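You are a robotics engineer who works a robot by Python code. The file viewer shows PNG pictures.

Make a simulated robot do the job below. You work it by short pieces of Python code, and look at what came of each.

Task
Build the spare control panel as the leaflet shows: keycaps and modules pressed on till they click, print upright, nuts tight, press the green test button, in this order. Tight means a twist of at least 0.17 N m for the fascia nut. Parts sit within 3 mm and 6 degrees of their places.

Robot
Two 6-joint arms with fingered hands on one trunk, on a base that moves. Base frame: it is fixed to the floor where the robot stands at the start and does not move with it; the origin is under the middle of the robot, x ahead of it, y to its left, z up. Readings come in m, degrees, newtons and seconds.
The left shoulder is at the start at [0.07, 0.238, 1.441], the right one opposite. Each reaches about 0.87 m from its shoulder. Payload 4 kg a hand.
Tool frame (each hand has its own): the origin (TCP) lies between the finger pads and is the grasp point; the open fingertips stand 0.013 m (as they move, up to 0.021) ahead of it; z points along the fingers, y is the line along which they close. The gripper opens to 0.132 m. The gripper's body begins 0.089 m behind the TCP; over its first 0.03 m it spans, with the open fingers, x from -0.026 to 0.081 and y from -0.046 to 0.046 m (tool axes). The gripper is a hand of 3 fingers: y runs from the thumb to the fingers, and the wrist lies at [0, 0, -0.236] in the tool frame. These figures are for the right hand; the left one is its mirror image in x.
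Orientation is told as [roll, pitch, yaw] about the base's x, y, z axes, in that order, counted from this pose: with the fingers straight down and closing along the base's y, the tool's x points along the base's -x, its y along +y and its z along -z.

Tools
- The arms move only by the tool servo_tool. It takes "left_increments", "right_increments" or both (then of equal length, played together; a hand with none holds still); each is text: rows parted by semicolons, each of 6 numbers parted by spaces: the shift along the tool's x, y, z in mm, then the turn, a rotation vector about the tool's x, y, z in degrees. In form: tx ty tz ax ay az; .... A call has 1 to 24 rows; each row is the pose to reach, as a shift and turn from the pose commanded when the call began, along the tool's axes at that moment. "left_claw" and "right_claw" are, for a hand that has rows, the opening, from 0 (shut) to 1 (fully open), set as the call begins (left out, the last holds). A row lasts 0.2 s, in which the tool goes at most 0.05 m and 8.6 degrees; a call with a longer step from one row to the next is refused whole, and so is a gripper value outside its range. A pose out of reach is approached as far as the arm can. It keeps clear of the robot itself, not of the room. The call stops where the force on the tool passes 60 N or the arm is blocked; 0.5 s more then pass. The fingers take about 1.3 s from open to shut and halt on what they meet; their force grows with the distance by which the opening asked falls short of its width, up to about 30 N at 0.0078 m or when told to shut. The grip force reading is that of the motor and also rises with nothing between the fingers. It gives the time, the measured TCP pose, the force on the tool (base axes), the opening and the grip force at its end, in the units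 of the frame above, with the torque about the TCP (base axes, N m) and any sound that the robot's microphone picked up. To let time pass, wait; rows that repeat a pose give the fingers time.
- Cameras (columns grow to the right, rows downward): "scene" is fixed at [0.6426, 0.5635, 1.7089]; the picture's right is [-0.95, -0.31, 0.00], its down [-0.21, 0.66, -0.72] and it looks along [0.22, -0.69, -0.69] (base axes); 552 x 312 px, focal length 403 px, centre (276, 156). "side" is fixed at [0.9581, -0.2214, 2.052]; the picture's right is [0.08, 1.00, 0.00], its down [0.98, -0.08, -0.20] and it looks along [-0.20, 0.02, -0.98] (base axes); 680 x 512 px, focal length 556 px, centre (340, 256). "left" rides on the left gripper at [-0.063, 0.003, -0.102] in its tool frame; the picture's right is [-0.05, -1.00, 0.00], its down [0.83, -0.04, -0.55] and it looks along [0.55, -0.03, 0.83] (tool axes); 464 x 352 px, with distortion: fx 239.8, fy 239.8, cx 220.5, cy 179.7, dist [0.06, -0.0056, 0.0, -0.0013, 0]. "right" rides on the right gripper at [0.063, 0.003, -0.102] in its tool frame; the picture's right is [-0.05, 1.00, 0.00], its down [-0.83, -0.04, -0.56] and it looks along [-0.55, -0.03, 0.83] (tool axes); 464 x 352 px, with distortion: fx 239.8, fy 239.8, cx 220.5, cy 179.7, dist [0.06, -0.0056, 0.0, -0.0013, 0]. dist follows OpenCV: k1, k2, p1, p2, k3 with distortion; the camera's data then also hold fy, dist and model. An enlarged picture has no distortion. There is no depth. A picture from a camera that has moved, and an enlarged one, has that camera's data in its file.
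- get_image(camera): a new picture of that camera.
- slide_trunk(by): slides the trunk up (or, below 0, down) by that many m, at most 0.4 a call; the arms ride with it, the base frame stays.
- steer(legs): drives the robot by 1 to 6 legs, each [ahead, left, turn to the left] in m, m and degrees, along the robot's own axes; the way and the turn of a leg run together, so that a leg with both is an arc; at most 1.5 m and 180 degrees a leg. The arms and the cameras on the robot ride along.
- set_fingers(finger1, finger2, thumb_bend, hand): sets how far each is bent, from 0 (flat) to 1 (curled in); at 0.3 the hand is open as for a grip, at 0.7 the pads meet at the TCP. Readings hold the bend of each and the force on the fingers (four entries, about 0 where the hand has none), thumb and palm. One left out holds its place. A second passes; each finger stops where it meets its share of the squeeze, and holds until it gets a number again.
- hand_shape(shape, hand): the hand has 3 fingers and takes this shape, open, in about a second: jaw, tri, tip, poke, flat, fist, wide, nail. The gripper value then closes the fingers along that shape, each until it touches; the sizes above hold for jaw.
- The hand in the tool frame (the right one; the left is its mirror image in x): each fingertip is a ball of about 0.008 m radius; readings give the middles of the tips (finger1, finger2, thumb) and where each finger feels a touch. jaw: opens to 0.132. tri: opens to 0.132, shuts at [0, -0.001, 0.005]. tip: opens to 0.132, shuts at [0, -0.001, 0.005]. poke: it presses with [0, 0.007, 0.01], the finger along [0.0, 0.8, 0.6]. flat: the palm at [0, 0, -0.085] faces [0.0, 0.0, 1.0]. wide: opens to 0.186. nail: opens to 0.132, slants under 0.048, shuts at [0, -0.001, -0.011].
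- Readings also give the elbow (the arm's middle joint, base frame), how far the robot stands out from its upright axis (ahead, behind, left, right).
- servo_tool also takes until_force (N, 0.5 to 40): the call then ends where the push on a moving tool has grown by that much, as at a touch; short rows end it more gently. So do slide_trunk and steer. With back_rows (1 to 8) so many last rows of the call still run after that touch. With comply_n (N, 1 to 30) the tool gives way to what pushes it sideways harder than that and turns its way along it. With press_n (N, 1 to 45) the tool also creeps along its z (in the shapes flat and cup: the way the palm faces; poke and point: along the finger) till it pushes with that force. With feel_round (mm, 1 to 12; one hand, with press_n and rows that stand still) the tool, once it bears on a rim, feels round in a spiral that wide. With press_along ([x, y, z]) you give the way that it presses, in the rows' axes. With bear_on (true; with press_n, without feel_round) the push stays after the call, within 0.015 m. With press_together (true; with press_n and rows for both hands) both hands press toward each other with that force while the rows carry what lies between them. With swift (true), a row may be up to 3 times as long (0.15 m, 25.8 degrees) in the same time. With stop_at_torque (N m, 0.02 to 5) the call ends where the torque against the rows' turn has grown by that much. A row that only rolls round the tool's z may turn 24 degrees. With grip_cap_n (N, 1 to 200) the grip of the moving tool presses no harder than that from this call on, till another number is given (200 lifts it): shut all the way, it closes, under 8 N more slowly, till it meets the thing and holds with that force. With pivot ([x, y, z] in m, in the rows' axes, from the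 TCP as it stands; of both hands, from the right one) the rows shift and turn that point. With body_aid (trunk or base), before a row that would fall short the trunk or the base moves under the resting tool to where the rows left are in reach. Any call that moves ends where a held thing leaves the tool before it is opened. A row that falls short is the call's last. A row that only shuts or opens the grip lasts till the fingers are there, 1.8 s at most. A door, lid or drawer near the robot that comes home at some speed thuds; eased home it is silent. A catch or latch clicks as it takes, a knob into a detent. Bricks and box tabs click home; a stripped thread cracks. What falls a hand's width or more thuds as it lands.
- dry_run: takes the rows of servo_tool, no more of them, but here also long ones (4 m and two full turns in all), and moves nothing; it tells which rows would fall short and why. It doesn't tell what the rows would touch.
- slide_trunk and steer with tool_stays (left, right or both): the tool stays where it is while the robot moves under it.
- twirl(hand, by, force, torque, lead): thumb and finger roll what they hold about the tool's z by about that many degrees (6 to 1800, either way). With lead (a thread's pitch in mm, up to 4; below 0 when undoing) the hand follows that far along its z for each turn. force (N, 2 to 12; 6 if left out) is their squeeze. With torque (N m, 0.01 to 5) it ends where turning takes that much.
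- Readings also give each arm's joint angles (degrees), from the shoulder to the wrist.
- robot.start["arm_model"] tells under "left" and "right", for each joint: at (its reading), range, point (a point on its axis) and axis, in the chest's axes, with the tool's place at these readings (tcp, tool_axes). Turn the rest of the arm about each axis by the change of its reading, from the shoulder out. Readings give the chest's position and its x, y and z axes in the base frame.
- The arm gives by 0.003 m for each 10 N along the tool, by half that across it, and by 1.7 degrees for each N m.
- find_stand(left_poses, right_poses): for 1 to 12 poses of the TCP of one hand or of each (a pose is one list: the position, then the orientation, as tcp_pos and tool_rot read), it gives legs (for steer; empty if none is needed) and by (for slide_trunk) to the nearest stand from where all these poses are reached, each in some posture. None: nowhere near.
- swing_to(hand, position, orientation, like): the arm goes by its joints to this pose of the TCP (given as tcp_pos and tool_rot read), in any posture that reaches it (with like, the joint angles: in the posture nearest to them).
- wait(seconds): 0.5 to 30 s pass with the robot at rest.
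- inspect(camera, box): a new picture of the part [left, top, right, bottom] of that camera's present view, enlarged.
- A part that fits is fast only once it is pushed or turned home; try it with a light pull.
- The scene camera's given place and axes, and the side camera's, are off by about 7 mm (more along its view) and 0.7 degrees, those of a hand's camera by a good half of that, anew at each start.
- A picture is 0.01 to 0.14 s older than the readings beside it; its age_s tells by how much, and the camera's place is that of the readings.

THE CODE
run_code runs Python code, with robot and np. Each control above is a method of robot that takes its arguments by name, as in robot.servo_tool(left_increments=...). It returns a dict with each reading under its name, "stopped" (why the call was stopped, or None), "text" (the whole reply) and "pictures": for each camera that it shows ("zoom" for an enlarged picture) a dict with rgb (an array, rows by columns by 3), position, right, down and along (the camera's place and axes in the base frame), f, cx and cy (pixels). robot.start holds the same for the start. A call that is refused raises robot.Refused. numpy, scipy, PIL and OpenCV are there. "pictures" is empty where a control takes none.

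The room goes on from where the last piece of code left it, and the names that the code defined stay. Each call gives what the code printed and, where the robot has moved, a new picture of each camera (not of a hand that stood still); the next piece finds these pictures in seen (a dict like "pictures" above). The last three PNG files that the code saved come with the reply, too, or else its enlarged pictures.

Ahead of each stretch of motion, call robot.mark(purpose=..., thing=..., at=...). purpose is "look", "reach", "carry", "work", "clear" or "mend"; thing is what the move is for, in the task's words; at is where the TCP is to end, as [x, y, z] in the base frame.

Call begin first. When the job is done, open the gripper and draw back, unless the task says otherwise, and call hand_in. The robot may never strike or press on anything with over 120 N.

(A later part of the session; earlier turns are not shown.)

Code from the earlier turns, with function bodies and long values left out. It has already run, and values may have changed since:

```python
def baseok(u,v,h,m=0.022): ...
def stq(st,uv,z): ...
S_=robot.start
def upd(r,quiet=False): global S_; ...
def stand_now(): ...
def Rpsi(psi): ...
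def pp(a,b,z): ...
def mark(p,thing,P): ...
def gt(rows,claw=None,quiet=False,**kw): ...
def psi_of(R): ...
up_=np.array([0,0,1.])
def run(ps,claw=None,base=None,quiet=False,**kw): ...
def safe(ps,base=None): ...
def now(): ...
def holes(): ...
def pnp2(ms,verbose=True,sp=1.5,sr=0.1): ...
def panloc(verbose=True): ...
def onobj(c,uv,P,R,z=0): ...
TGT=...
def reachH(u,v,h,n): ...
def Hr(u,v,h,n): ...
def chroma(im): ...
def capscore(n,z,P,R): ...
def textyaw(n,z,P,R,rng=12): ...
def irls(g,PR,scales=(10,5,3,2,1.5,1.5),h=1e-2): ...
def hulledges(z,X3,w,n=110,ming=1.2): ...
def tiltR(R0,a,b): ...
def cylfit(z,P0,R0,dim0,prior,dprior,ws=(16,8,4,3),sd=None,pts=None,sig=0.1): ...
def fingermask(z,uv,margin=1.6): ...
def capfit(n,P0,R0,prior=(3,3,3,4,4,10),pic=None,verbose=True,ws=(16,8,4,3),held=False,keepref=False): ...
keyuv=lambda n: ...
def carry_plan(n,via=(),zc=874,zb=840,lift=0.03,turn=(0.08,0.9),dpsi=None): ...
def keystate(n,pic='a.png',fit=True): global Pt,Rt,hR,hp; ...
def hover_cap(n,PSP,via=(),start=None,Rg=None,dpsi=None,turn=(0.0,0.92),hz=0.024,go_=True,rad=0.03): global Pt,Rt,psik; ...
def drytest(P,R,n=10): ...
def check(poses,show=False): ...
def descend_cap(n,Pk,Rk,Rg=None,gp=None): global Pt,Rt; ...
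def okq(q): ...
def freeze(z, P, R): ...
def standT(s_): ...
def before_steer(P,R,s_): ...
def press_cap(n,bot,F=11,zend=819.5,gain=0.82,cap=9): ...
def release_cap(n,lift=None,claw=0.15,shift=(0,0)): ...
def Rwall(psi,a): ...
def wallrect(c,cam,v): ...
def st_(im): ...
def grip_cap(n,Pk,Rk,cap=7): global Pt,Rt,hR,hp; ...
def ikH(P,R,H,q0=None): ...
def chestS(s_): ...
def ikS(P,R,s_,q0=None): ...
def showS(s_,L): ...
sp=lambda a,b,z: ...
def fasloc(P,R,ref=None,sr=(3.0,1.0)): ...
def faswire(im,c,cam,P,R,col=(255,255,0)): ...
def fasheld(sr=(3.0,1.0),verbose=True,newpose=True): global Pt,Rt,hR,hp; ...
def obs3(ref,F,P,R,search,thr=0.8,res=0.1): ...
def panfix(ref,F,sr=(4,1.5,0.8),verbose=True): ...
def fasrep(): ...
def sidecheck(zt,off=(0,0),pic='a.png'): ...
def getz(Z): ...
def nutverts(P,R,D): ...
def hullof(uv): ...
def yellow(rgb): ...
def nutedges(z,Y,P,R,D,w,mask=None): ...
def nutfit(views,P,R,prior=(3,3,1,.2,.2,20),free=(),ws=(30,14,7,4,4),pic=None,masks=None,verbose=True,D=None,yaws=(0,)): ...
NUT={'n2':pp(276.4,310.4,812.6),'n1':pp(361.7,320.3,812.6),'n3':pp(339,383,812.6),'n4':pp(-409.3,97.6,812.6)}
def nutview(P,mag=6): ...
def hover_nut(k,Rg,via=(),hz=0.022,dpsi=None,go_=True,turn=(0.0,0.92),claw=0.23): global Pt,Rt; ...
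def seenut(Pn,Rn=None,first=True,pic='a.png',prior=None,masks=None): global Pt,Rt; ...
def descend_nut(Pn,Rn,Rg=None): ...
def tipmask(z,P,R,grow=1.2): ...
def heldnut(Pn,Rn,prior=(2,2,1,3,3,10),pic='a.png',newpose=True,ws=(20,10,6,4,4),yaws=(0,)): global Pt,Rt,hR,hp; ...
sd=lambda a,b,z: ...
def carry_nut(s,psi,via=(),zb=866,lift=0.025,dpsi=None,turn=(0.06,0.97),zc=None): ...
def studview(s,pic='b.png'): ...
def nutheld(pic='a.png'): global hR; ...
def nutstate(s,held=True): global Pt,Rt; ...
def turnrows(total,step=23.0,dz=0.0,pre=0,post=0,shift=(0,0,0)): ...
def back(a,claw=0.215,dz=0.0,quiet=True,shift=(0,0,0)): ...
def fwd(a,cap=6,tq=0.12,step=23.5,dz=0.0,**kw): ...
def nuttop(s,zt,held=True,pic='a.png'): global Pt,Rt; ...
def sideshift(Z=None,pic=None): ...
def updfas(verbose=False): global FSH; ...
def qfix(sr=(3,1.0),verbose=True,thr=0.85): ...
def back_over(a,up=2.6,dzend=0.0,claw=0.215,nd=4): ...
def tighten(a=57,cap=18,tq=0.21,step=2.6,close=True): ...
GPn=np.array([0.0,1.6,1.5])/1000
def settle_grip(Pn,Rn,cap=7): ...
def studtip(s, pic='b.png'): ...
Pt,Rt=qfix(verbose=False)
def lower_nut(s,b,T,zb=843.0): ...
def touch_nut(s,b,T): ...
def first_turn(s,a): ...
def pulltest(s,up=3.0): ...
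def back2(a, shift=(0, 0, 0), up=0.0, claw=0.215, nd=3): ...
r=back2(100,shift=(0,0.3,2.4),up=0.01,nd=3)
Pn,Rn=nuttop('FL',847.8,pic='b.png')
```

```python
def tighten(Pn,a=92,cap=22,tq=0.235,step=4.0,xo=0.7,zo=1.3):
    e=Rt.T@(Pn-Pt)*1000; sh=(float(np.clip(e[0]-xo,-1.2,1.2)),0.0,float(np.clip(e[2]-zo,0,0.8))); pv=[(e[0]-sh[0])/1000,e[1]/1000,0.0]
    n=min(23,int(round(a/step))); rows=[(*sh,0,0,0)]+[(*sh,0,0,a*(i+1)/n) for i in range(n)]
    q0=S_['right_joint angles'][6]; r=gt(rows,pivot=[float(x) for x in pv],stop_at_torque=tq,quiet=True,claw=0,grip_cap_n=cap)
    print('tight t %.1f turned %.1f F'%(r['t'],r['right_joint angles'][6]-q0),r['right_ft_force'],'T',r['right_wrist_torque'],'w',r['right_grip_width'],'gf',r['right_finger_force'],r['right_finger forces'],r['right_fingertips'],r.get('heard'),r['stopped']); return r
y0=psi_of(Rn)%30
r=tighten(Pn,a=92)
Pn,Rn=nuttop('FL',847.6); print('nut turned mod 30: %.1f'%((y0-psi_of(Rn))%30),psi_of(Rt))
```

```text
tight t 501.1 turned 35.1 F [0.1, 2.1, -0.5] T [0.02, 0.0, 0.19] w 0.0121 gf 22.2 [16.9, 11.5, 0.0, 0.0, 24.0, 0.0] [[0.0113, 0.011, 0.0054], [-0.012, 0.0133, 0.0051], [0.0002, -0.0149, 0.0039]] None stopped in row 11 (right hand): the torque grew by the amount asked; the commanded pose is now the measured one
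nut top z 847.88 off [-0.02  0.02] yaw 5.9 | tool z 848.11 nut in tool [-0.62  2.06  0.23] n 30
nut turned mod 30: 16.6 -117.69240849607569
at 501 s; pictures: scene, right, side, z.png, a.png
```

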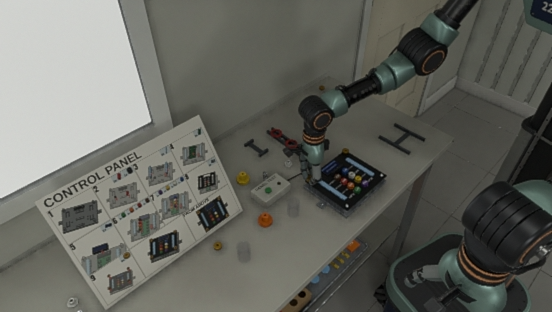

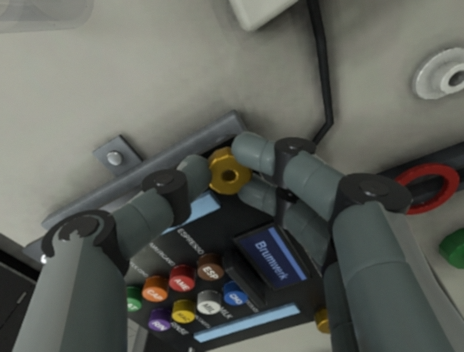

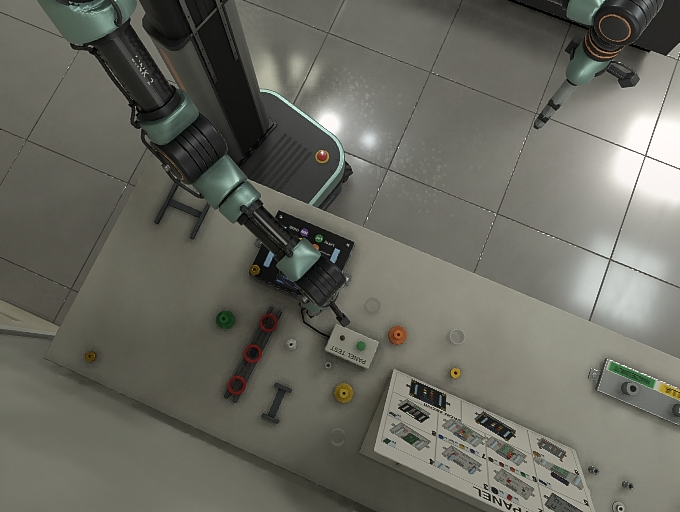

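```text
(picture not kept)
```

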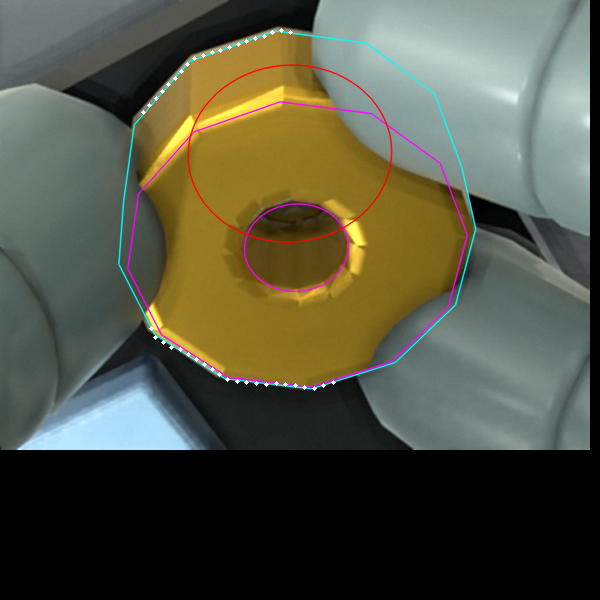

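```python
print(S_['right_touch'])
def leave_nut(s):
    global Pt,Rt
    mark('clear','fascia nut',Pt+up_*0.025)
    r=gt([(0,0,0),(0,0,-1),(0,0,-7),(0,0,-17),(0,0,-27)],claw=0.23,grip_cap_n=7)
    updfas(); return nuttop(s,847.6)
Pn,Rn=leave_nut('FL')
Rg=Rwall(5,1.5); Pg=NUT['n3']-Rg@GPn
for H in (1.44,1.43,1.42,1.41):
    s_=stand_now()[:3]+(H,); print(H,[np.round(ikS(Pg+up_*dz,Rg,s_)[0]).astype(int).tolist() for dz in (0,0.022,0.05)], np.round(ikS(sd(83,-68,850),Rpsi(0),s_)[0]),np.round(ikS(sd(83,-68,882),Rpsi(0),s_)[0]))
```

```text
[[0.0074, 0.0077, 0.0049], [-0.008, 0.009, 0.0047], [0.0005, -0.0101, 0.0038]]
t 504.0 stop None | pan [-80.3  65.2 875.3] rpy [0.2, 0.1] psi -118.1 F [-0.5, -0.9, -0.5] T [0.04, 0.0, 0.02] w 0.03 gf 0.0 q [20.8, 8.5, 0.0, 61.7, 7.9, -82.5, 99.0] H 1.4673
   extra {"right joints allow a turn about the tool's z of": [70.0, -270.0]}
fascia shift [ 0.6   0.3  -0.15] 7
nut top z 847.73 off [ 0.   -0.18] yaw 6.5 | tool z 874.95 nut in tool [ 0.61  2.06 27.23] n 27
1.44 [[0, 51, 0, 22, 72, -53, -82], [-11, 55, 0, 37, 77, -54, -73], [-22, 61, 0, 48, 84, -53, -66]] [-15.  -2.   0. 104.  -2. -89. -16.] [-16.  -3.   0. 110.  -3. -94. -16.]
1.43 [[-6, 53, 0, 30, 75, -54, -77], [-15, 57, 0, 41, 79, -54, -70], [-25, 63, 0, 51, 86, -53, -64]] [-16.  -2.   0. 106.  -2. -90. -16.] [-16.  -3.   0. 112.  -3. -96. -16.]
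1.42 [[-11, 55, 0, 36, 77, -54, -73], [-19, 59, 0, 45, 82, -54, -68], [-29, 66, 0, 53, 89, -52, -63]] [-16.  -3.   0. 108.  -2. -92. -16.] [-16.  -3.   0. 114.  -3. -98. -16.]
1.41 [[-15, 57, 0, 40, 79, -54, -70], [-23, 61, 0, 48, 84, -53, -66], [-33, 69, 0, 56, 93, -50, -61]] [-16.  -3.   0. 110.  -2. -94. -16.] [ -16.   -3.    0.  115.   -3. -100.  -16.]
at 504 s; pictures: scene, right, side, z.png, a.png
```

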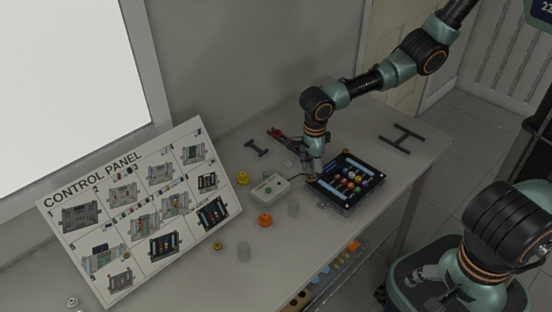

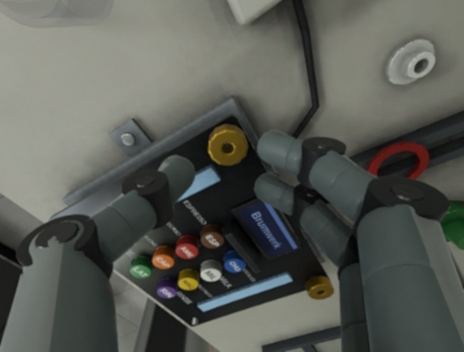

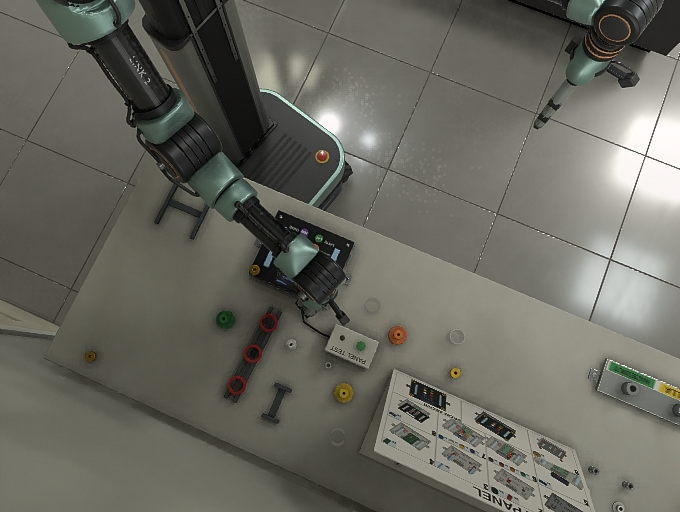

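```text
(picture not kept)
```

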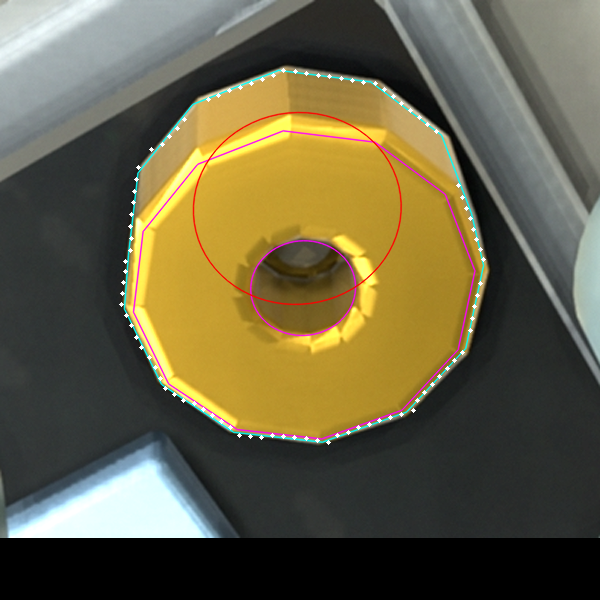

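```python
Rg=Rwall(5,1.5)
if hover_nut('n3',Rg,via=[pp(300,330,880)],hz=0.022+0.042,dpsi=5-psi_of(Rt)):
    mark('reach','fascia nut',NUT['n3']+up_*0.023)
    r=upd(robot.slide_trunk(by=-0.042))
    Pn,Rn=seenut(NUT['n3'])
```

```text
[(-71, 74, 875), (-45, 92, 875), (-20, 109, 876), (5, 127, 876), (31, 144, 876), (56, 162, 877), (81, 179, 877), (107, 197, 877), (132, 214, 878), (158, 232, 878), (183, 249, 878), (208, 267, 879), (234, 284, 879), (259, 302, 879), (284, 320, 880), (307, 340, 880), (329, 368, 879), (341, 383, 879), (341, 383, 879)]
rows 19 ik err 0.0001 qmin [-27.  10.   0.  43.   9. -84. -69.] qmax [ 20.  60.   0.  79.  80. -51.  94.] qend [-17.  58.   0.  43.  80. -54. -69.]
t 508.6 stop None | pan [342.9 387.8 877.1] rpy [-0.4, -1.6] psi 5.0 F [-0.4, -0.6, 0.3] T [0.01, -0.01, 0.01] w 0.0301 gf 0.0 q [-17.2, 58.4, 0.0, 42.8, 80.4, -53.9, -68.9] H 1.4677
   extra {"right joints allow a turn about the tool's z of": [240.0, -100.0]}
t 509.8 stop None | pan [343.5 387.3 835.7] rpy [-0.3, -1.5] psi 5.0 F [0.4, -0.2, 0.0] T [0.01, 0.03, -0.01] w 0.0301 gf 0.0 q [-17.3, 58.4, 0.0, 42.7, 80.5, -53.8, -69.0] H 1.4256
nut [ 0.34 -0.03  0.11 -0.06  0.1  12.26] +- [0.06 0.03 0.11 0.2  0.23 0.41] in 71/89 top [338.76 383.09 813.  ] {}
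in tool [ 3.9   2.49 22.2 ] tool [340.8 386.6 835.3]
at 510 s; pictures: scene, right, left, side, z.png, a.png
```

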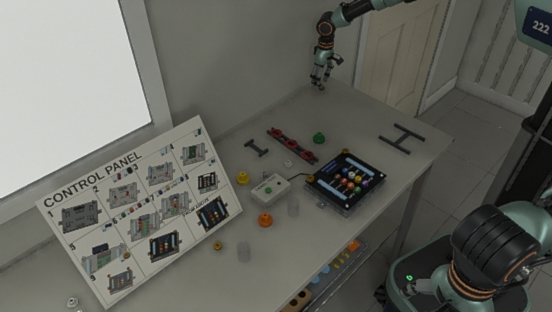

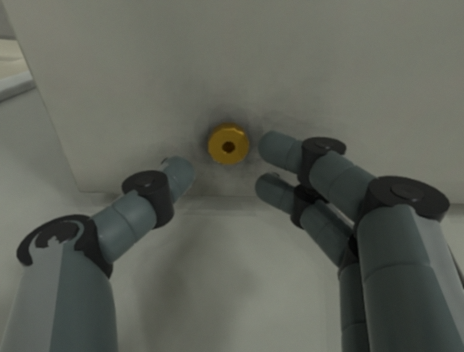

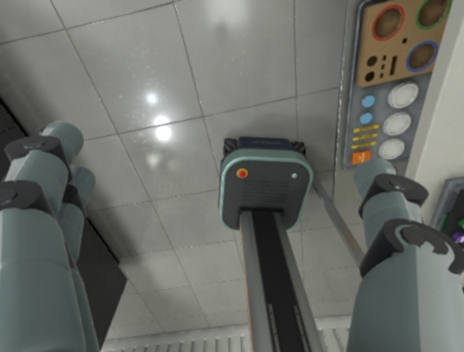

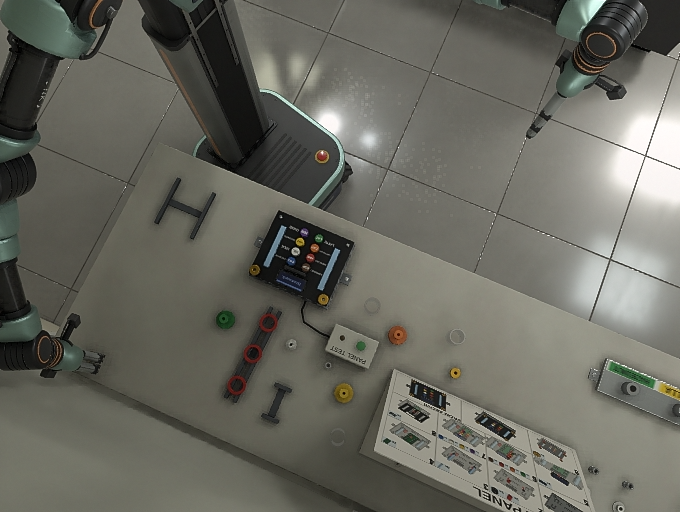

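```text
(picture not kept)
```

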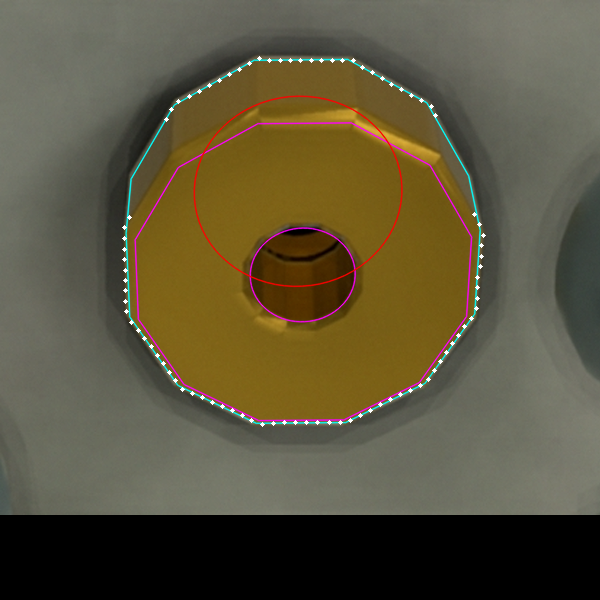

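```python
GPn=np.array([0.0,2.0,1.2])/1000
Pn,Rn=descend_nut(Pn,Rn)
GPn=np.array([0.0,2.0,1.5])/1000
Pn,Rn=settle_grip(Pn,Rn)
updfas()
Pt,Rt=now()
ps=carry_nut('NR',145,via=[pp(270,310,858),pp(130,120,876)],zb=864)
print(safe(ps))
```

```text
t 511.2 stop None | pan [342.3 385.1 816.1] rpy [-0.3, -1.5] psi 5.0 F [0.2, 0.1, -0.5] T [0.01, 0.0, -0.03] w 0.0301 gf 0.1 q [-9.9, 54.5, 0.0, 34.9, 76.1, -53.9, -73.7] H 1.4256
   extra {'right_touch': [[0.0158, 0.0224, 0.0155], None, None], "right joints allow a turn about the tool's z of": [240.0, -90.0]}
nut [ 0.98 -0.37 -1.73 -0.14 -0.    0.2 ] +- [0.05 0.02 0.08 0.22 0.18 0.36] in 94/101 top [338.71 384.06 814.72] {}
in tool [1.71 0.71 1.62] tool [339.3 385.8 816.4]
nut [-0.91  0.18  1.36 -0.41 -0.04  0.05] +- [0.05 0.03 0.09 0.37 0.19 0.36] in 94/102 top [338.65 384.38 813.37] {}
in tool [0.23 2.8  1.86] tool [341.4 384.8 815.2]
t 513.7 stop None | pan [343.6 383.5 815.9] rpy [-0.4, -1.4] psi 5.1 F [0.4, 0.4, 0.4] T [0.01, 0.03, 0.02] w 0.0141 gf 5.7 q [-11.2, 54.8, 0.0, 36.1, 76.7, -53.6, -73.1] H 1.4256
   extra {'left_mean force': [0.14, 0.08, 0.03], 'right_mean force': [0.14, 0.14, -0.11], 'right_touch': [[0.0071, 0.0089, 0.0045], [-0.007, 0.0108, 0.0048], [0.0, -0.0095, 0.0044]], "right joints allow a turn about the tool's z of": [240.0, -100.0]}
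[[0.0117, 0.0139, 0.0048], [-0.0124, 0.0136, 0.0048], [0.0003, -0.0164, 0.0038]] [2.7, 2.5, 0.1, 0.0, 4.7, 0.0]
nut [-0.75 -0.78 -0.33  0.79  0.06  1.44] +- [0.12 0.08 0.31 0.7  0.88 0.6 ] in 54/54 top [339.12 385.04 813.67] {}
in tool [-0.26  1.83  1.56] axis in tool [1.72 0.23]
fascia shift [ 0.59  0.3  -0.15] 24
[(338, 380, 834), (318, 359, 846), (299, 339, 851), (279, 319, 855), (261, 298, 859), (244, 275, 861), (228, 253, 863), (211, 230, 866), (194, 207, 868), (178, 185, 870), (161, 162, 872), (144, 139, 874), (131, 114, 876), (122, 88, 876), (114, 60, 877), (107, 33, 877), (100, 6, 877), (93, -22, 877), (86, -49, 877), (81, -67, 878), (81, -67, 878)]
rows 21 ik err 0.0001 qmin [ -33.   -3.    0.   44.   -3.  -96. -161.] qmax [-15.  65.   0. 111.  80. -51. -62.] qend [ -15.   -3.    0.  111.   -3.  -96. -161.]
True
at 514 s; pictures: scene, right, side, z.png, a.png
```

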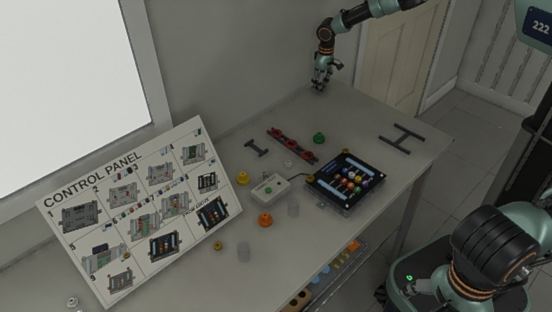

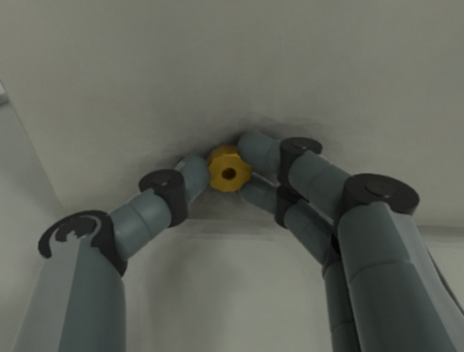

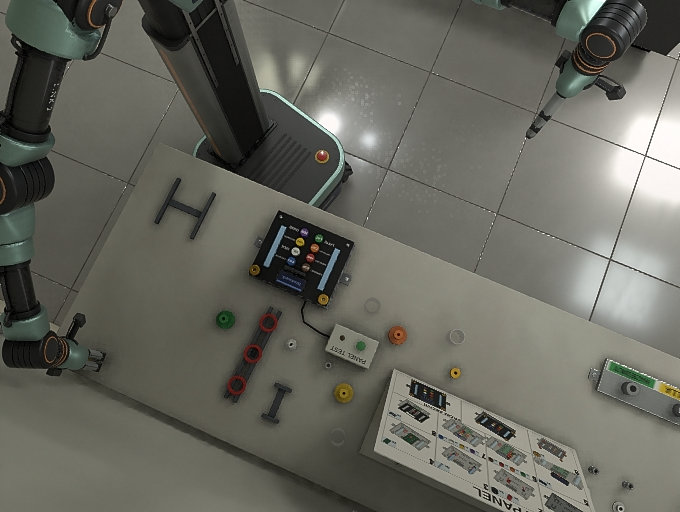

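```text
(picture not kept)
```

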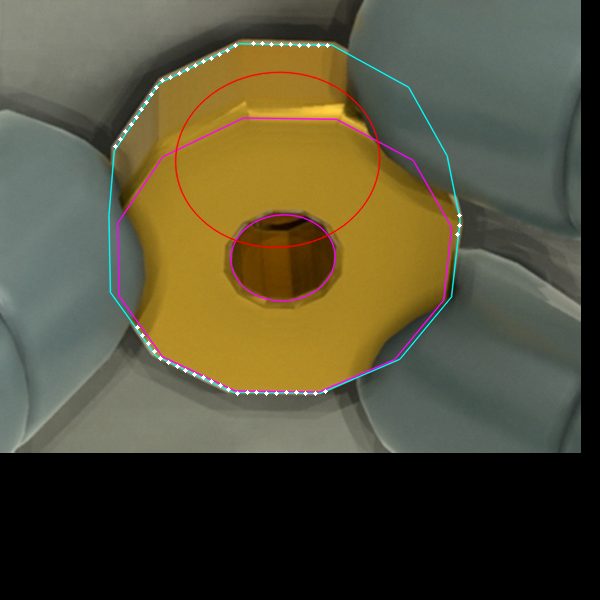

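```python
mark('carry','fascia nut',ps[-1][0]); r=run(ps)
b,T=nutstate('NR'); print([m[4] for m in qfix.ob]); off=studtip('NR')
if len(qfix.ob)>=6 and np.abs(b[:2]-T).max()<6:
    b,T=lower_nut('NR',b,T,zb=843.2)
```

```text
t 518.3 stop None | pan [ 84.2 -67.4 877.3] rpy [-0.1, -0.2] psi 144.9 F [-0.7, -0.2, -0.8] T [0.02, 0.02, 0.02] w 0.0142 gf 5.7 q [-16.3, -2.7, 0.0, 112.7, -2.6, -96.1, -161.1] H 1.4264
   extra {'right_touch': [[0.0071, 0.0093, 0.0047], [-0.0067, 0.0098, 0.0049], [-0.0001, -0.0088, 0.0033]], "right joints allow a turn about the tool's z of": [330.0, -10.0]}
pnp [-0.41 -0.15 -1.01] [ 0.08  0.06 -0.16] n 21 med 0.029 out 0 tool [ 81.22 -67.51 878.37] psi 145.04
nut [-0.17  0.4   0.71 -0.25  0.07  1.91] +- [0.09 0.06 0.2  0.53 0.52 0.49] in 49/50 top [ 82.63 -69.17 876.09] {}
in tool [-0.55  2.12  2.28] axis in tool [-0.02 -2.34]
hub bottom off [-0.65 -0.54] z 864.00 lean [-2.1  1.3] tool lean [-0.16 -0.02]
[(36, 18), (44, 18), (52, 18), (-52, -6), (-44, -6), (36, -6), (44, -6), (52, -6), (-52, -30), (-44, -30), (36, -30), (44, -30), (52, -30), (36, -54), (44, -54), (52, -54), (-18, -6.7), (-18, -30.7), (18, 17.3), (18, -6.7), (18, -30.7)]
stud seen at [0.15 0.2 ]
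t 520.3 stop None | pan [ 84.6 -66.4 857.3] rpy [-0.1, -0.2] psi 144.9 F [-0.1, -0.1, -0.6] T [0.0, -0.02, -0.06] w 0.0142 gf 6.4 q [-16.5, -2.4, 0.0, 108.9, -2.2, -92.1, -160.7] H 1.4264
   extra {'right_touch': [[0.0076, 0.0088, 0.0045], [-0.0073, 0.0104, 0.0049], [0.0001, -0.0089, 0.0037]], "right joints allow a turn about the tool's z of": [330.0, -10.0]}
pnp [-0.8   0.8   0.52] [-0.01 -0.01 -0.16] n 15 med 0.029 out 0 tool [ 82.83 -67.38 856.59] psi 144.96
nut [-0.05  0.02  0.07 -0.13  0.01 -0.11] +- [0.09 0.06 0.2  0.51 0.51 0.49] in 49/50 top [ 84.21 -69.09 854.24] {}
in tool [-0.6   2.11  2.35] axis in tool [-0.04 -2.47]
hub bottom off [ 0.91 -0.45] z 842.15 lean [-2.2  1.4] tool lean [-0.12 -0.  ]
at 520 s; pictures: scene, right, side, b.png, z.png, a.png
```

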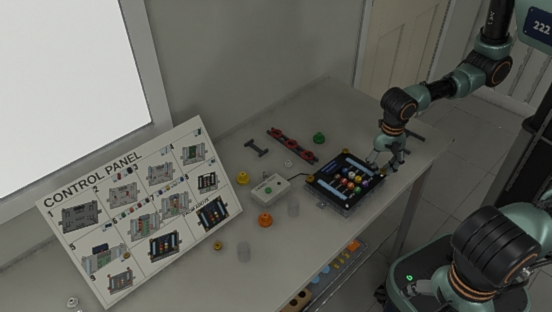

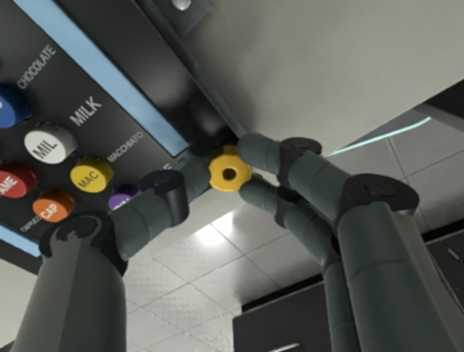

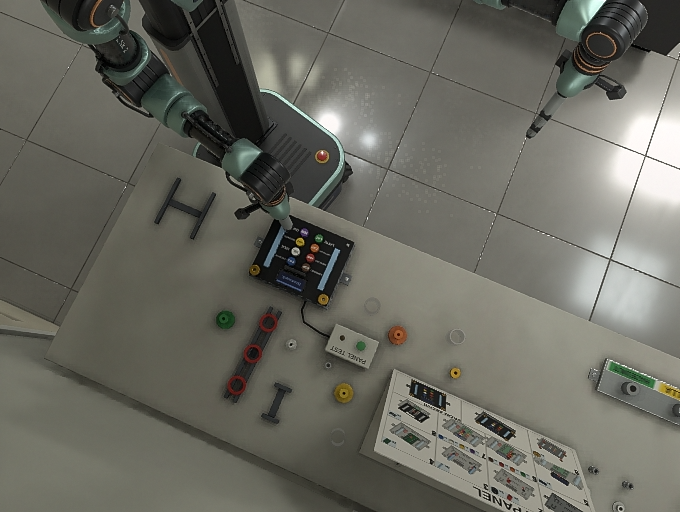

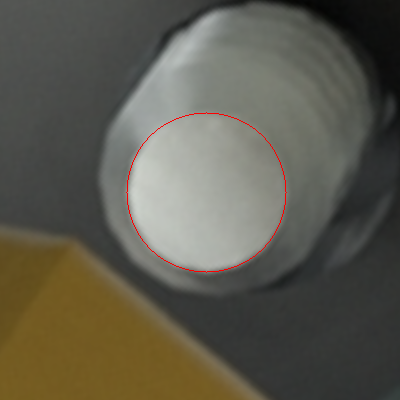

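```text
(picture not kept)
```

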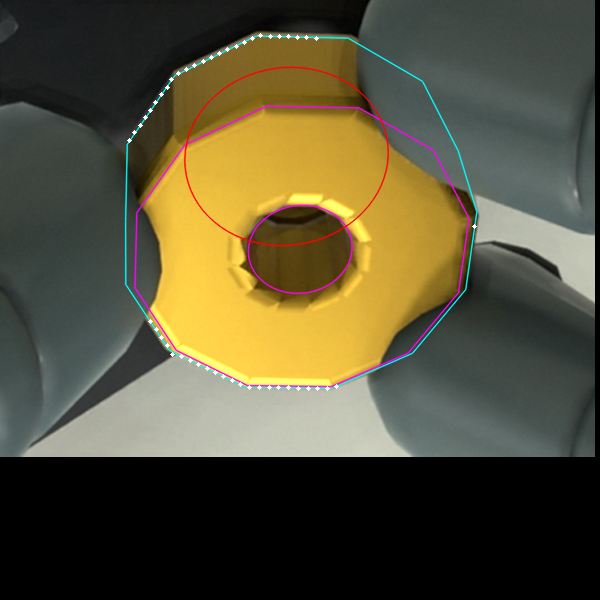

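```python
b,T=touch_nut('NR',b,T+np.array([0.1,0.15]))
if np.abs(b[:2]-T).max()<0.6 and b[2]<840.4:
    Pn,Rn=first_turn('NR',325)
```

```text
t 522.5 stop stopped in row 8 (right hand): the force on the tool changed by as much as was asked; the commanded pose now lies on the row's line, as far along as the tool got | pan [ 83.7 -66.7 852.5] rpy [-0.1, -0.2] psi 144.9 F [0.4, -0.9, 1.1] T [-0.01, -0.01, 0.04] w 0.014 gf 6.4 q [-16.2, -2.4, 0.0, 108.1, -2.3, -91.6, -160.7] H 1.4264
   extra {'right_touch': [[0.0072, 0.0094, 0.0056], [-0.0067, 0.0104, 0.0053], [0.0004, -0.0093, 0.0038]], "right joints allow a turn about the tool's z of": [330.0, -10.0], 'stopped in row 8 (right hand)': "the force on the tool changed by as much as was asked; the commanded pose now lies on the row's line, as far along as the tool got"}
pnp [-0.43  1.2   0.09] [-0.06  0.09 -0.17] n 14 med 0.033 out 0 tool [ 81.52 -66.86 853.15] psi 144.98
nut [ 0.16  0.04 -0.51 -0.26 -0.35  0.2 ] +- [0.13 0.06 0.3  0.61 0.68 0.56] in 46/49 top [ 83.08 -68.52 851.3 ] {}
in tool [-0.46  2.23  1.84] axis in tool [-0.42 -2.48]
hub bottom off [-0.27  0.06] z 839.22 lean [-2.4  1.1] tool lean [-0.13  0.03]
t 527.0 stop None | pan [ 83.4 -67.6 851.5] rpy [-0.4, 0.2] psi 180.0 F [1.7, 0.1, 2.4] T [-0.04, -0.01, -0.01] w 0.0141 gf 7.2 q [-16.5, -2.7, 0.0, 108.0, -2.6, -90.9, 164.1] H 1.4264
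   extra {'right_touch': [[0.0074, 0.0092, 0.0055], [-0.0079, 0.0094, 0.0052], [0.0003, -0.0088, 0.0033]], "right joints allow a turn about the tool's z of": [0.0, -330.0]}
step 23.0
[[0.012, 0.0126, 0.0044], [-0.0124, 0.0136, 0.0048], [0.0003, -0.0164, 0.0038]] [4.2, 3.9, 0.0, 0.0, 7.8, 0.0]
nut top z 850.67 off [ 0.15 -0.01] yaw 11.1 | tool z 851.76 nut in tool [-0.45  2.09  1.07] n 13
at 527 s; pictures: scene, right, side, z.png, a.png
```

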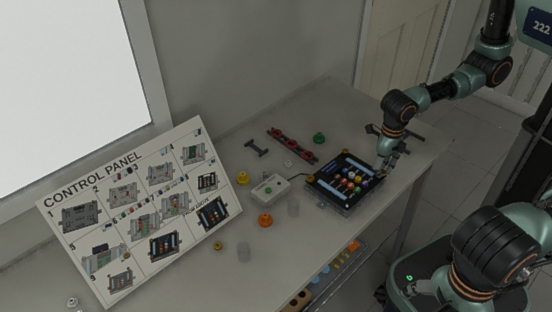

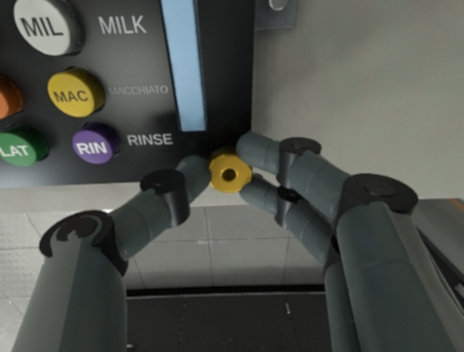

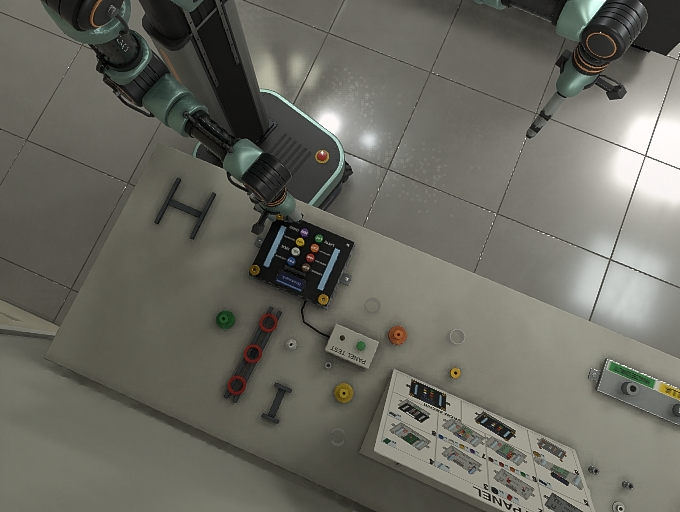

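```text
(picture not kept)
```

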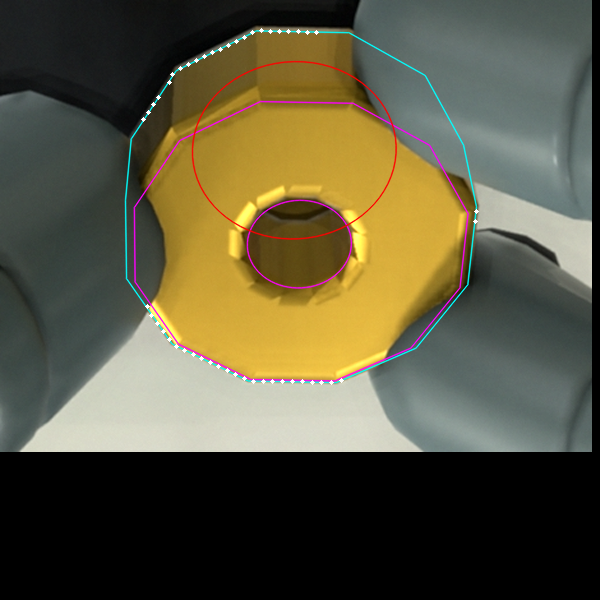

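```python
def rundown(s,zt,n,ztool=851.6,a=326):
    global Pn,Rn
    for i in range(n):
        e=Rt.T@(Pn-Pt)*1000; F=Rt.T@np.array(S_['right_ft_force'])
        sx,sy=np.clip((e[:2]-np.array([0.2,1.4]))*0.6,-1.5,1.5); sz=np.clip((Pt[2]*1000+F[2]*0.2-ztool)*0.7,-1.2,1.2)
        r=back2(a,shift=(sx,sy,sz),up=(1.2 if Pt[2]<0.8512 else 0.0))
        if r['stopped']: return False
        r=fwd(a,tq=0.11); zt-=0.87; Pn,Rn=nuttop(s,zt)
        if r['stopped']: return False
    return True
ok=rundown('NR',850.67,3)
```

```text
back  z 851.2 q7 -162 F [0.1, -0.1, -0.7] None
fwd   t 536.1 z 850.9 q7 164 F [2.0, -0.2, 0.0] T [0.0, -0.03, 0.05] w 0.014 gf 5.0 None None
nut top z 849.79 off [ 0.16 -0.01] yaw 23.6 | tool z 850.24 nut in tool [-0.44  1.7   0.44] n 13
back  z 851.2 q7 -162 F [0.3, 0.5, 0.3] None
fwd   t 544.9 z 851.9 q7 164 F [0.9, -0.6, -1.4] T [-0.03, 0.03, -0.02] w 0.0114 gf 5.3 None None
nut top z 848.90 off [ 0.15 -0.01] yaw 7.6 | tool z 851.74 nut in tool [0.31 1.65 2.83] n 13
back  z 851.2 q7 -162 F [-0.4, -0.9, 0.4] None
fwd   t 553.9 z 851.3 q7 164 F [-0.9, 1.4, -0.3] T [-0.02, 0.0, -0.03] w 0.0128 gf 6.0 None None
nut top z 848.05 off [ 0.15 -0.02] yaw 23.0 | tool z 851.40 nut in tool [-0.15  1.36  3.34] n 13
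at 554 s; pictures: scene, side, z.png, a.png
```

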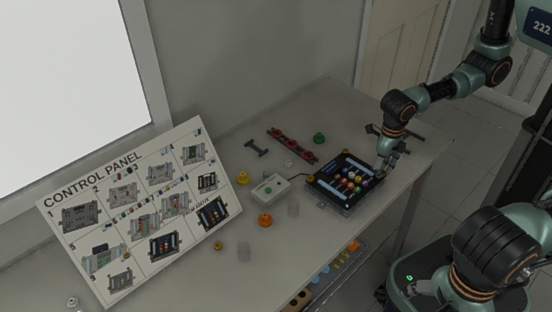

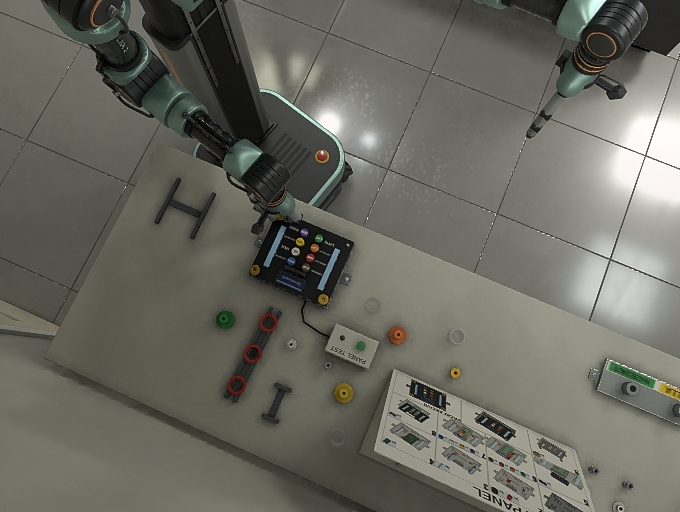

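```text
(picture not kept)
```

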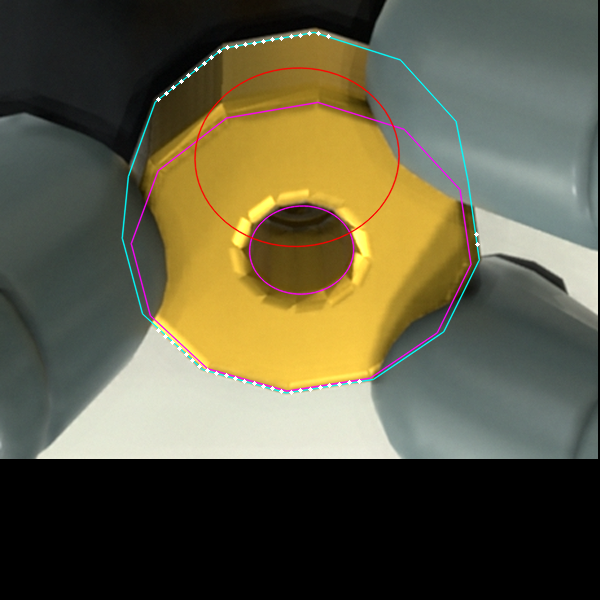

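```python
r=back2(280,shift=(0,0,0.7),up=0.6)
r=fwd(275,tq=0.075); Pn,Rn=nuttop('NR',847.4); print(psi_of(Rt))
```

```text
back  z 851.6 q7 -116 F [-0.7, -0.1, 0.4] None
fwd   t 562.1 z 850.7 q7 159 F [0.8, 1.0, 1.5] T [-0.02, -0.04, 0.06] w 0.0131 gf 4.5 None None
nut top z 847.42 off [ 0.11 -0.03] yaw 8.0 | tool z 851.11 nut in tool [0.71 0.71 3.68] n 9
-174.84615756949745
at 562 s; pictures: scene, right, side, z.png, a.png
```

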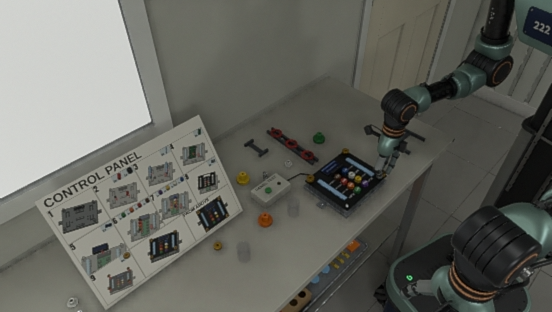

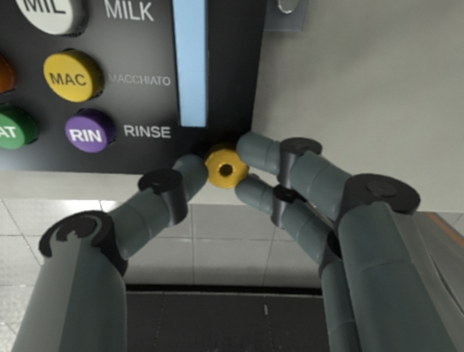

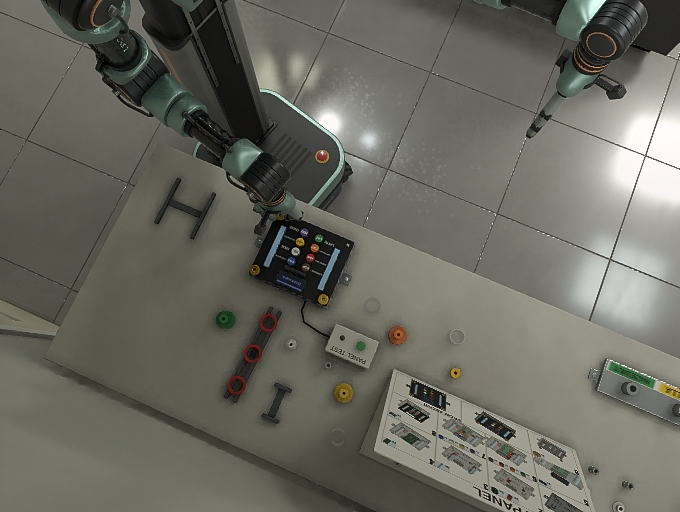

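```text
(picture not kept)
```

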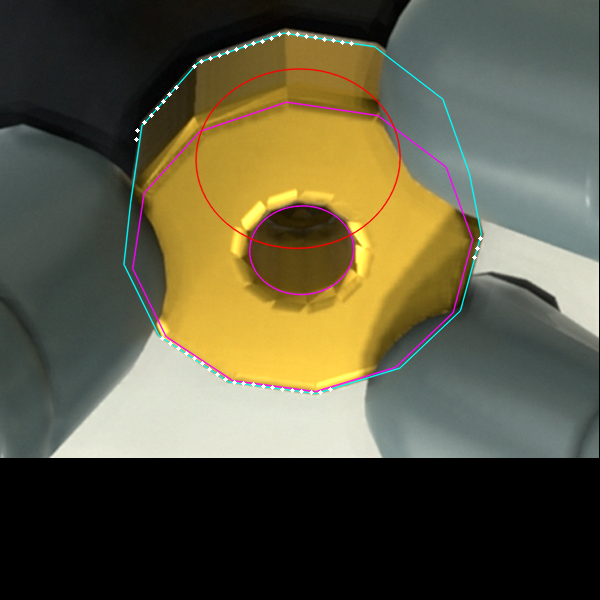

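```python
r=back2(55,shift=(0,-0.3,1.9),up=0.01,nd=3)
Pn,Rn=nuttop('NR',847.4,pic='b.png'); print(psi_of(Rt))
e=Rt.T@(Pn-Pt)*1000
if e[2]<2.6 and abs(e[0]-0.7)<1.6:
    y0=psi_of(Rn)%30
    r=tighten(Pn,a=60,step=3.5,zo=1.7)
    Pn,Rn=nuttop('NR',847.4); print('nut turned mod 30: %.1f'%((y0-psi_of(Rn))%30),psi_of(Rt),S_['right_touch'])
```

```text
back  z 849.8 q7 104 F [-0.4, 0.8, 0.4] None
nut top z 847.51 off [ 0.24 -0.01] yaw 8.4 | tool z 849.17 nut in tool [0.43 1.61 1.66] n 8
-119.5482881957271
tight t 569.3 turned 35.5 F [0.8, 2.1, 0.6] T [-0.02, 0.02, 0.19] w 0.0137 gf 21.7 [14.1, 11.9, 0.1, 0.1, 21.0, 0.1] [[0.0122, 0.012, 0.0036], [-0.0119, 0.013, 0.0054], [0.0001, -0.0151, 0.0035]] None stopped in row 12 (right hand): the torque grew by the amount asked; the commanded pose is now the measured one
nut top z 847.44 off [ 0.19 -0.02] yaw 23.9 | tool z 848.71 nut in tool [-0.28  2.22  1.27] n 8
nut turned mod 30: 14.5 -155.0309283243663 [[0.0086, 0.0085, 0.0047], [-0.0084, 0.0098, 0.0056], [0.0008, -0.0086, 0.0034]]
at 569 s; pictures: scene, right, side, b.png, z.png, a.png
```

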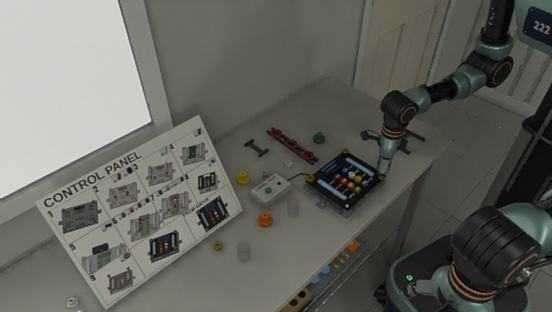

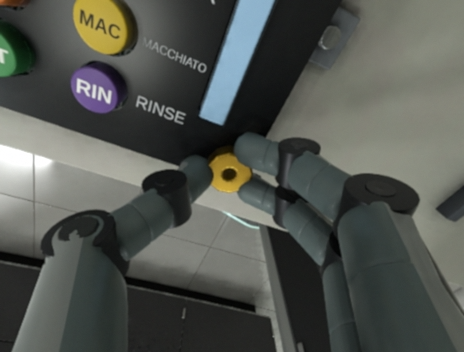

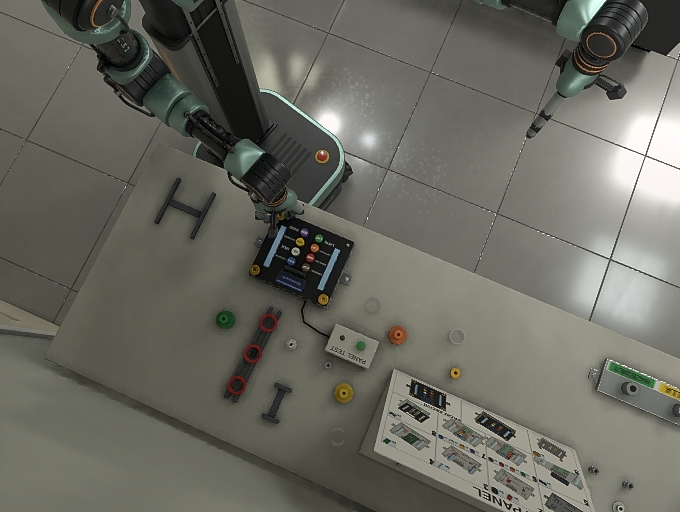

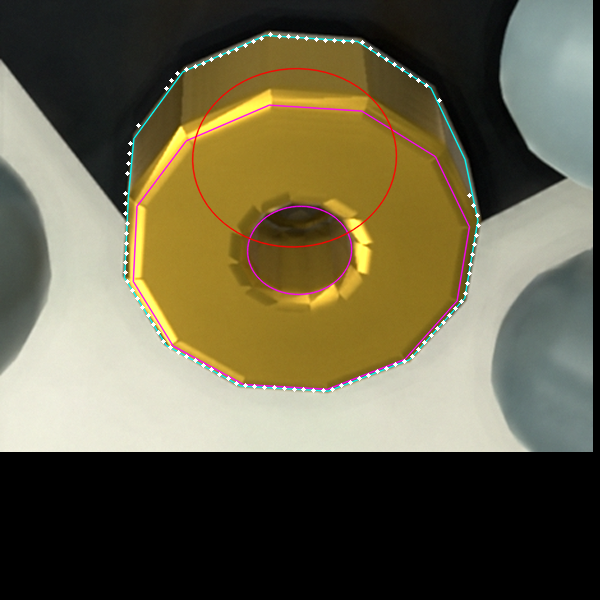

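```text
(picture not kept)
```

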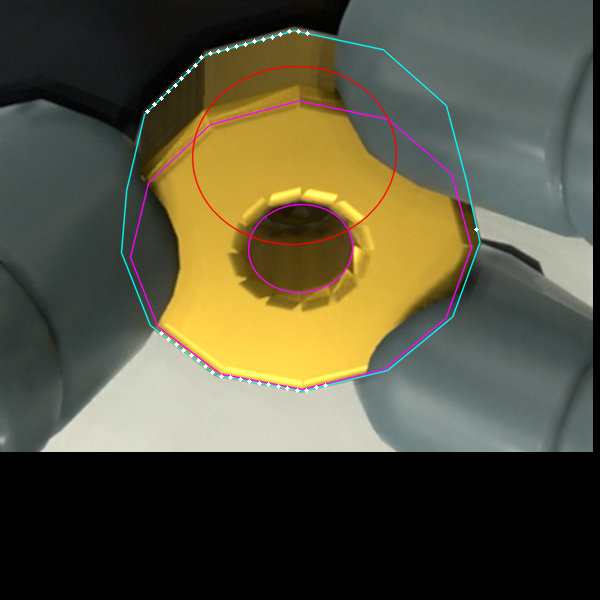

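```python
Pn,Rn=leave_nut('NR')
H=stand_now()[3]; res=[]
for u in np.arange(-0.06,0.2,0.02):
  for v in np.arange(-0.44,-0.32,0.015):
    for h in (55,60,65,70,75,80):
      if not baseok(u,v,h,m=0.03): continue
      Q={k:[stq((u,v,h,H),TGT[k][0],z) for z in TGT[k][1:]] for k in ('n4','sNL','btn')}
      if all(okq(q) for k in Q for q in Q[k]):
          res.append((round(np.hypot(u-0.343,v+0.372)+abs(h-74.8)*0.004,3),round(u,3),round(v,3),h,[np.round(Q[k][0][:3]).tolist() for k in Q]))
res.sort(key=lambda x:x[0])
for x in res[:14]: print(x)
```

```text
t 571.6 stop None | pan [ 85.5 -69.8 877.4] rpy [-0.1, 0.4] psi 204.6 F [0.1, -0.6, -0.3] T [0.01, 0.02, 0.0] w 0.0305 gf 0.2 q [-16.8, -3.6, 0.0, 112.8, -3.7, -95.5, 138.9] H 1.4261
   extra {"right joints allow a turn about the tool's z of": [30.0, -310.0]}
fascia shift [ 0.58  0.31 -0.16] 24
nut top z 847.32 off [ 0.13 -0.  ] yaw 25.4 | tool z 877.08 nut in tool [ 1.36  1.48 29.77] n 9
(np.float64(0.285), np.float64(0.06), np.float64(-0.35), 75, [[38.0, 7.0, 30.0], [-37.0, -1.0, 119.0], [-8.0, 28.0, 93.0]])
(np.float64(0.285), np.float64(0.08), np.float64(-0.35), 80, [[37.0, 11.0, 31.0], [-37.0, 3.0, 119.0], [-11.0, 33.0, 93.0]])
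(np.float64(0.286), np.float64(0.06), np.float64(-0.335), 75, [[36.0, 6.0, 35.0], [-38.0, -5.0, 120.0], [-9.0, 26.0, 95.0]])
(np.float64(0.286), np.float64(0.08), np.float64(-0.335), 80, [[35.0, 10.0, 35.0], [-38.0, -1.0, 120.0], [-12.0, 31.0, 95.0]])
(np.float64(0.304), np.float64(0.04), np.float64(-0.38), 75, [[35.0, 10.0, 34.0], [-39.0, 10.0, 120.0], [-10.0, 34.0, 92.0]])
(np.float64(0.304), np.float64(0.04), np.float64(-0.365), 75, [[33.0, 9.0, 39.0], [-40.0, 5.0, 120.0], [-11.0, 32.0, 94.0]])
(np.float64(0.304), np.float64(0.06), np.float64(-0.38), 80, [[34.0, 15.0, 35.0], [-40.0, 14.0, 120.0], [-14.0, 39.0, 92.0]])
(np.float64(0.304), np.float64(0.06), np.float64(-0.365), 80, [[32.0, 13.0, 39.0], [-40.0, 9.0, 120.0], [-15.0, 38.0, 94.0]])
(np.float64(0.305), np.float64(0.04), np.float64(-0.395), 75, [[38.0, 11.0, 29.0], [-39.0, 14.0, 119.0], [-9.0, 35.0, 89.0]])
(np.float64(0.305), np.float64(0.04), np.float64(-0.35), 75, [[31.0, 8.0, 42.0], [-40.0, 1.0, 121.0], [-12.0, 30.0, 96.0]])
(np.float64(0.305), np.float64(0.06), np.float64(-0.395), 80, [[37.0, 16.0, 29.0], [-40.0, 18.0, 119.0], [-13.0, 41.0, 89.0]])
(np.float64(0.305), np.float64(0.06), np.float64(-0.35), 80, [[30.0, 12.0, 43.0], [-41.0, 5.0, 121.0], [-15.0, 36.0, 96.0]])
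(np.float64(0.306), np.float64(0.04), np.float64(-0.335), 75, [[29.0, 6.0, 45.0], [-41.0, -4.0, 121.0], [-13.0, 28.0, 98.0]])
(np.float64(0.306), np.float64(0.06), np.float64(-0.335), 80, [[28.0, 11.0, 46.0], [-41.0, 0.0, 121.0], [-16.0, 34.0, 98.0]])
at 572 s; pictures: scene, right, side, z.png, a.png
```

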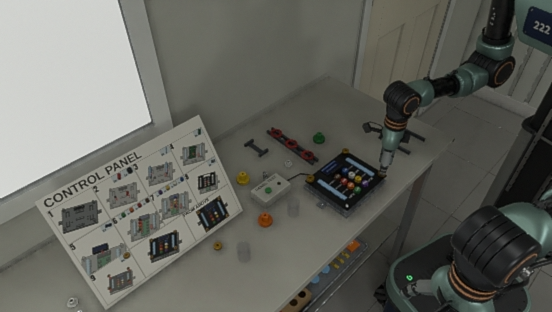

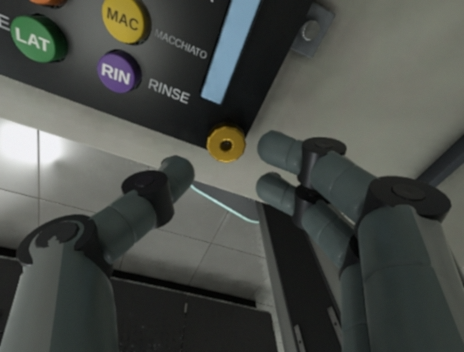

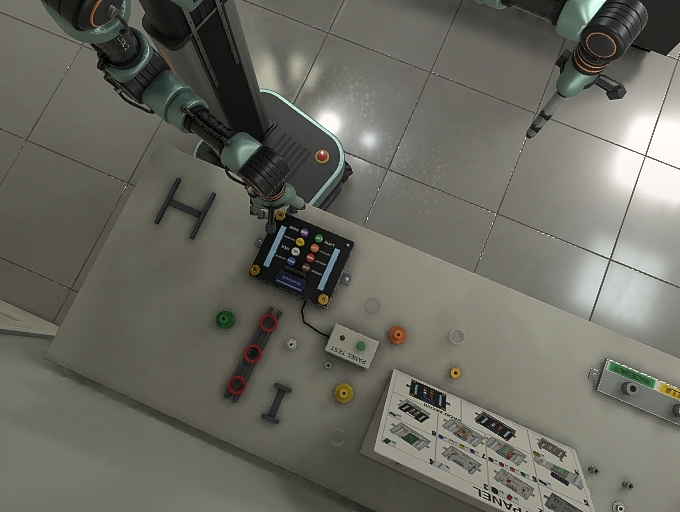

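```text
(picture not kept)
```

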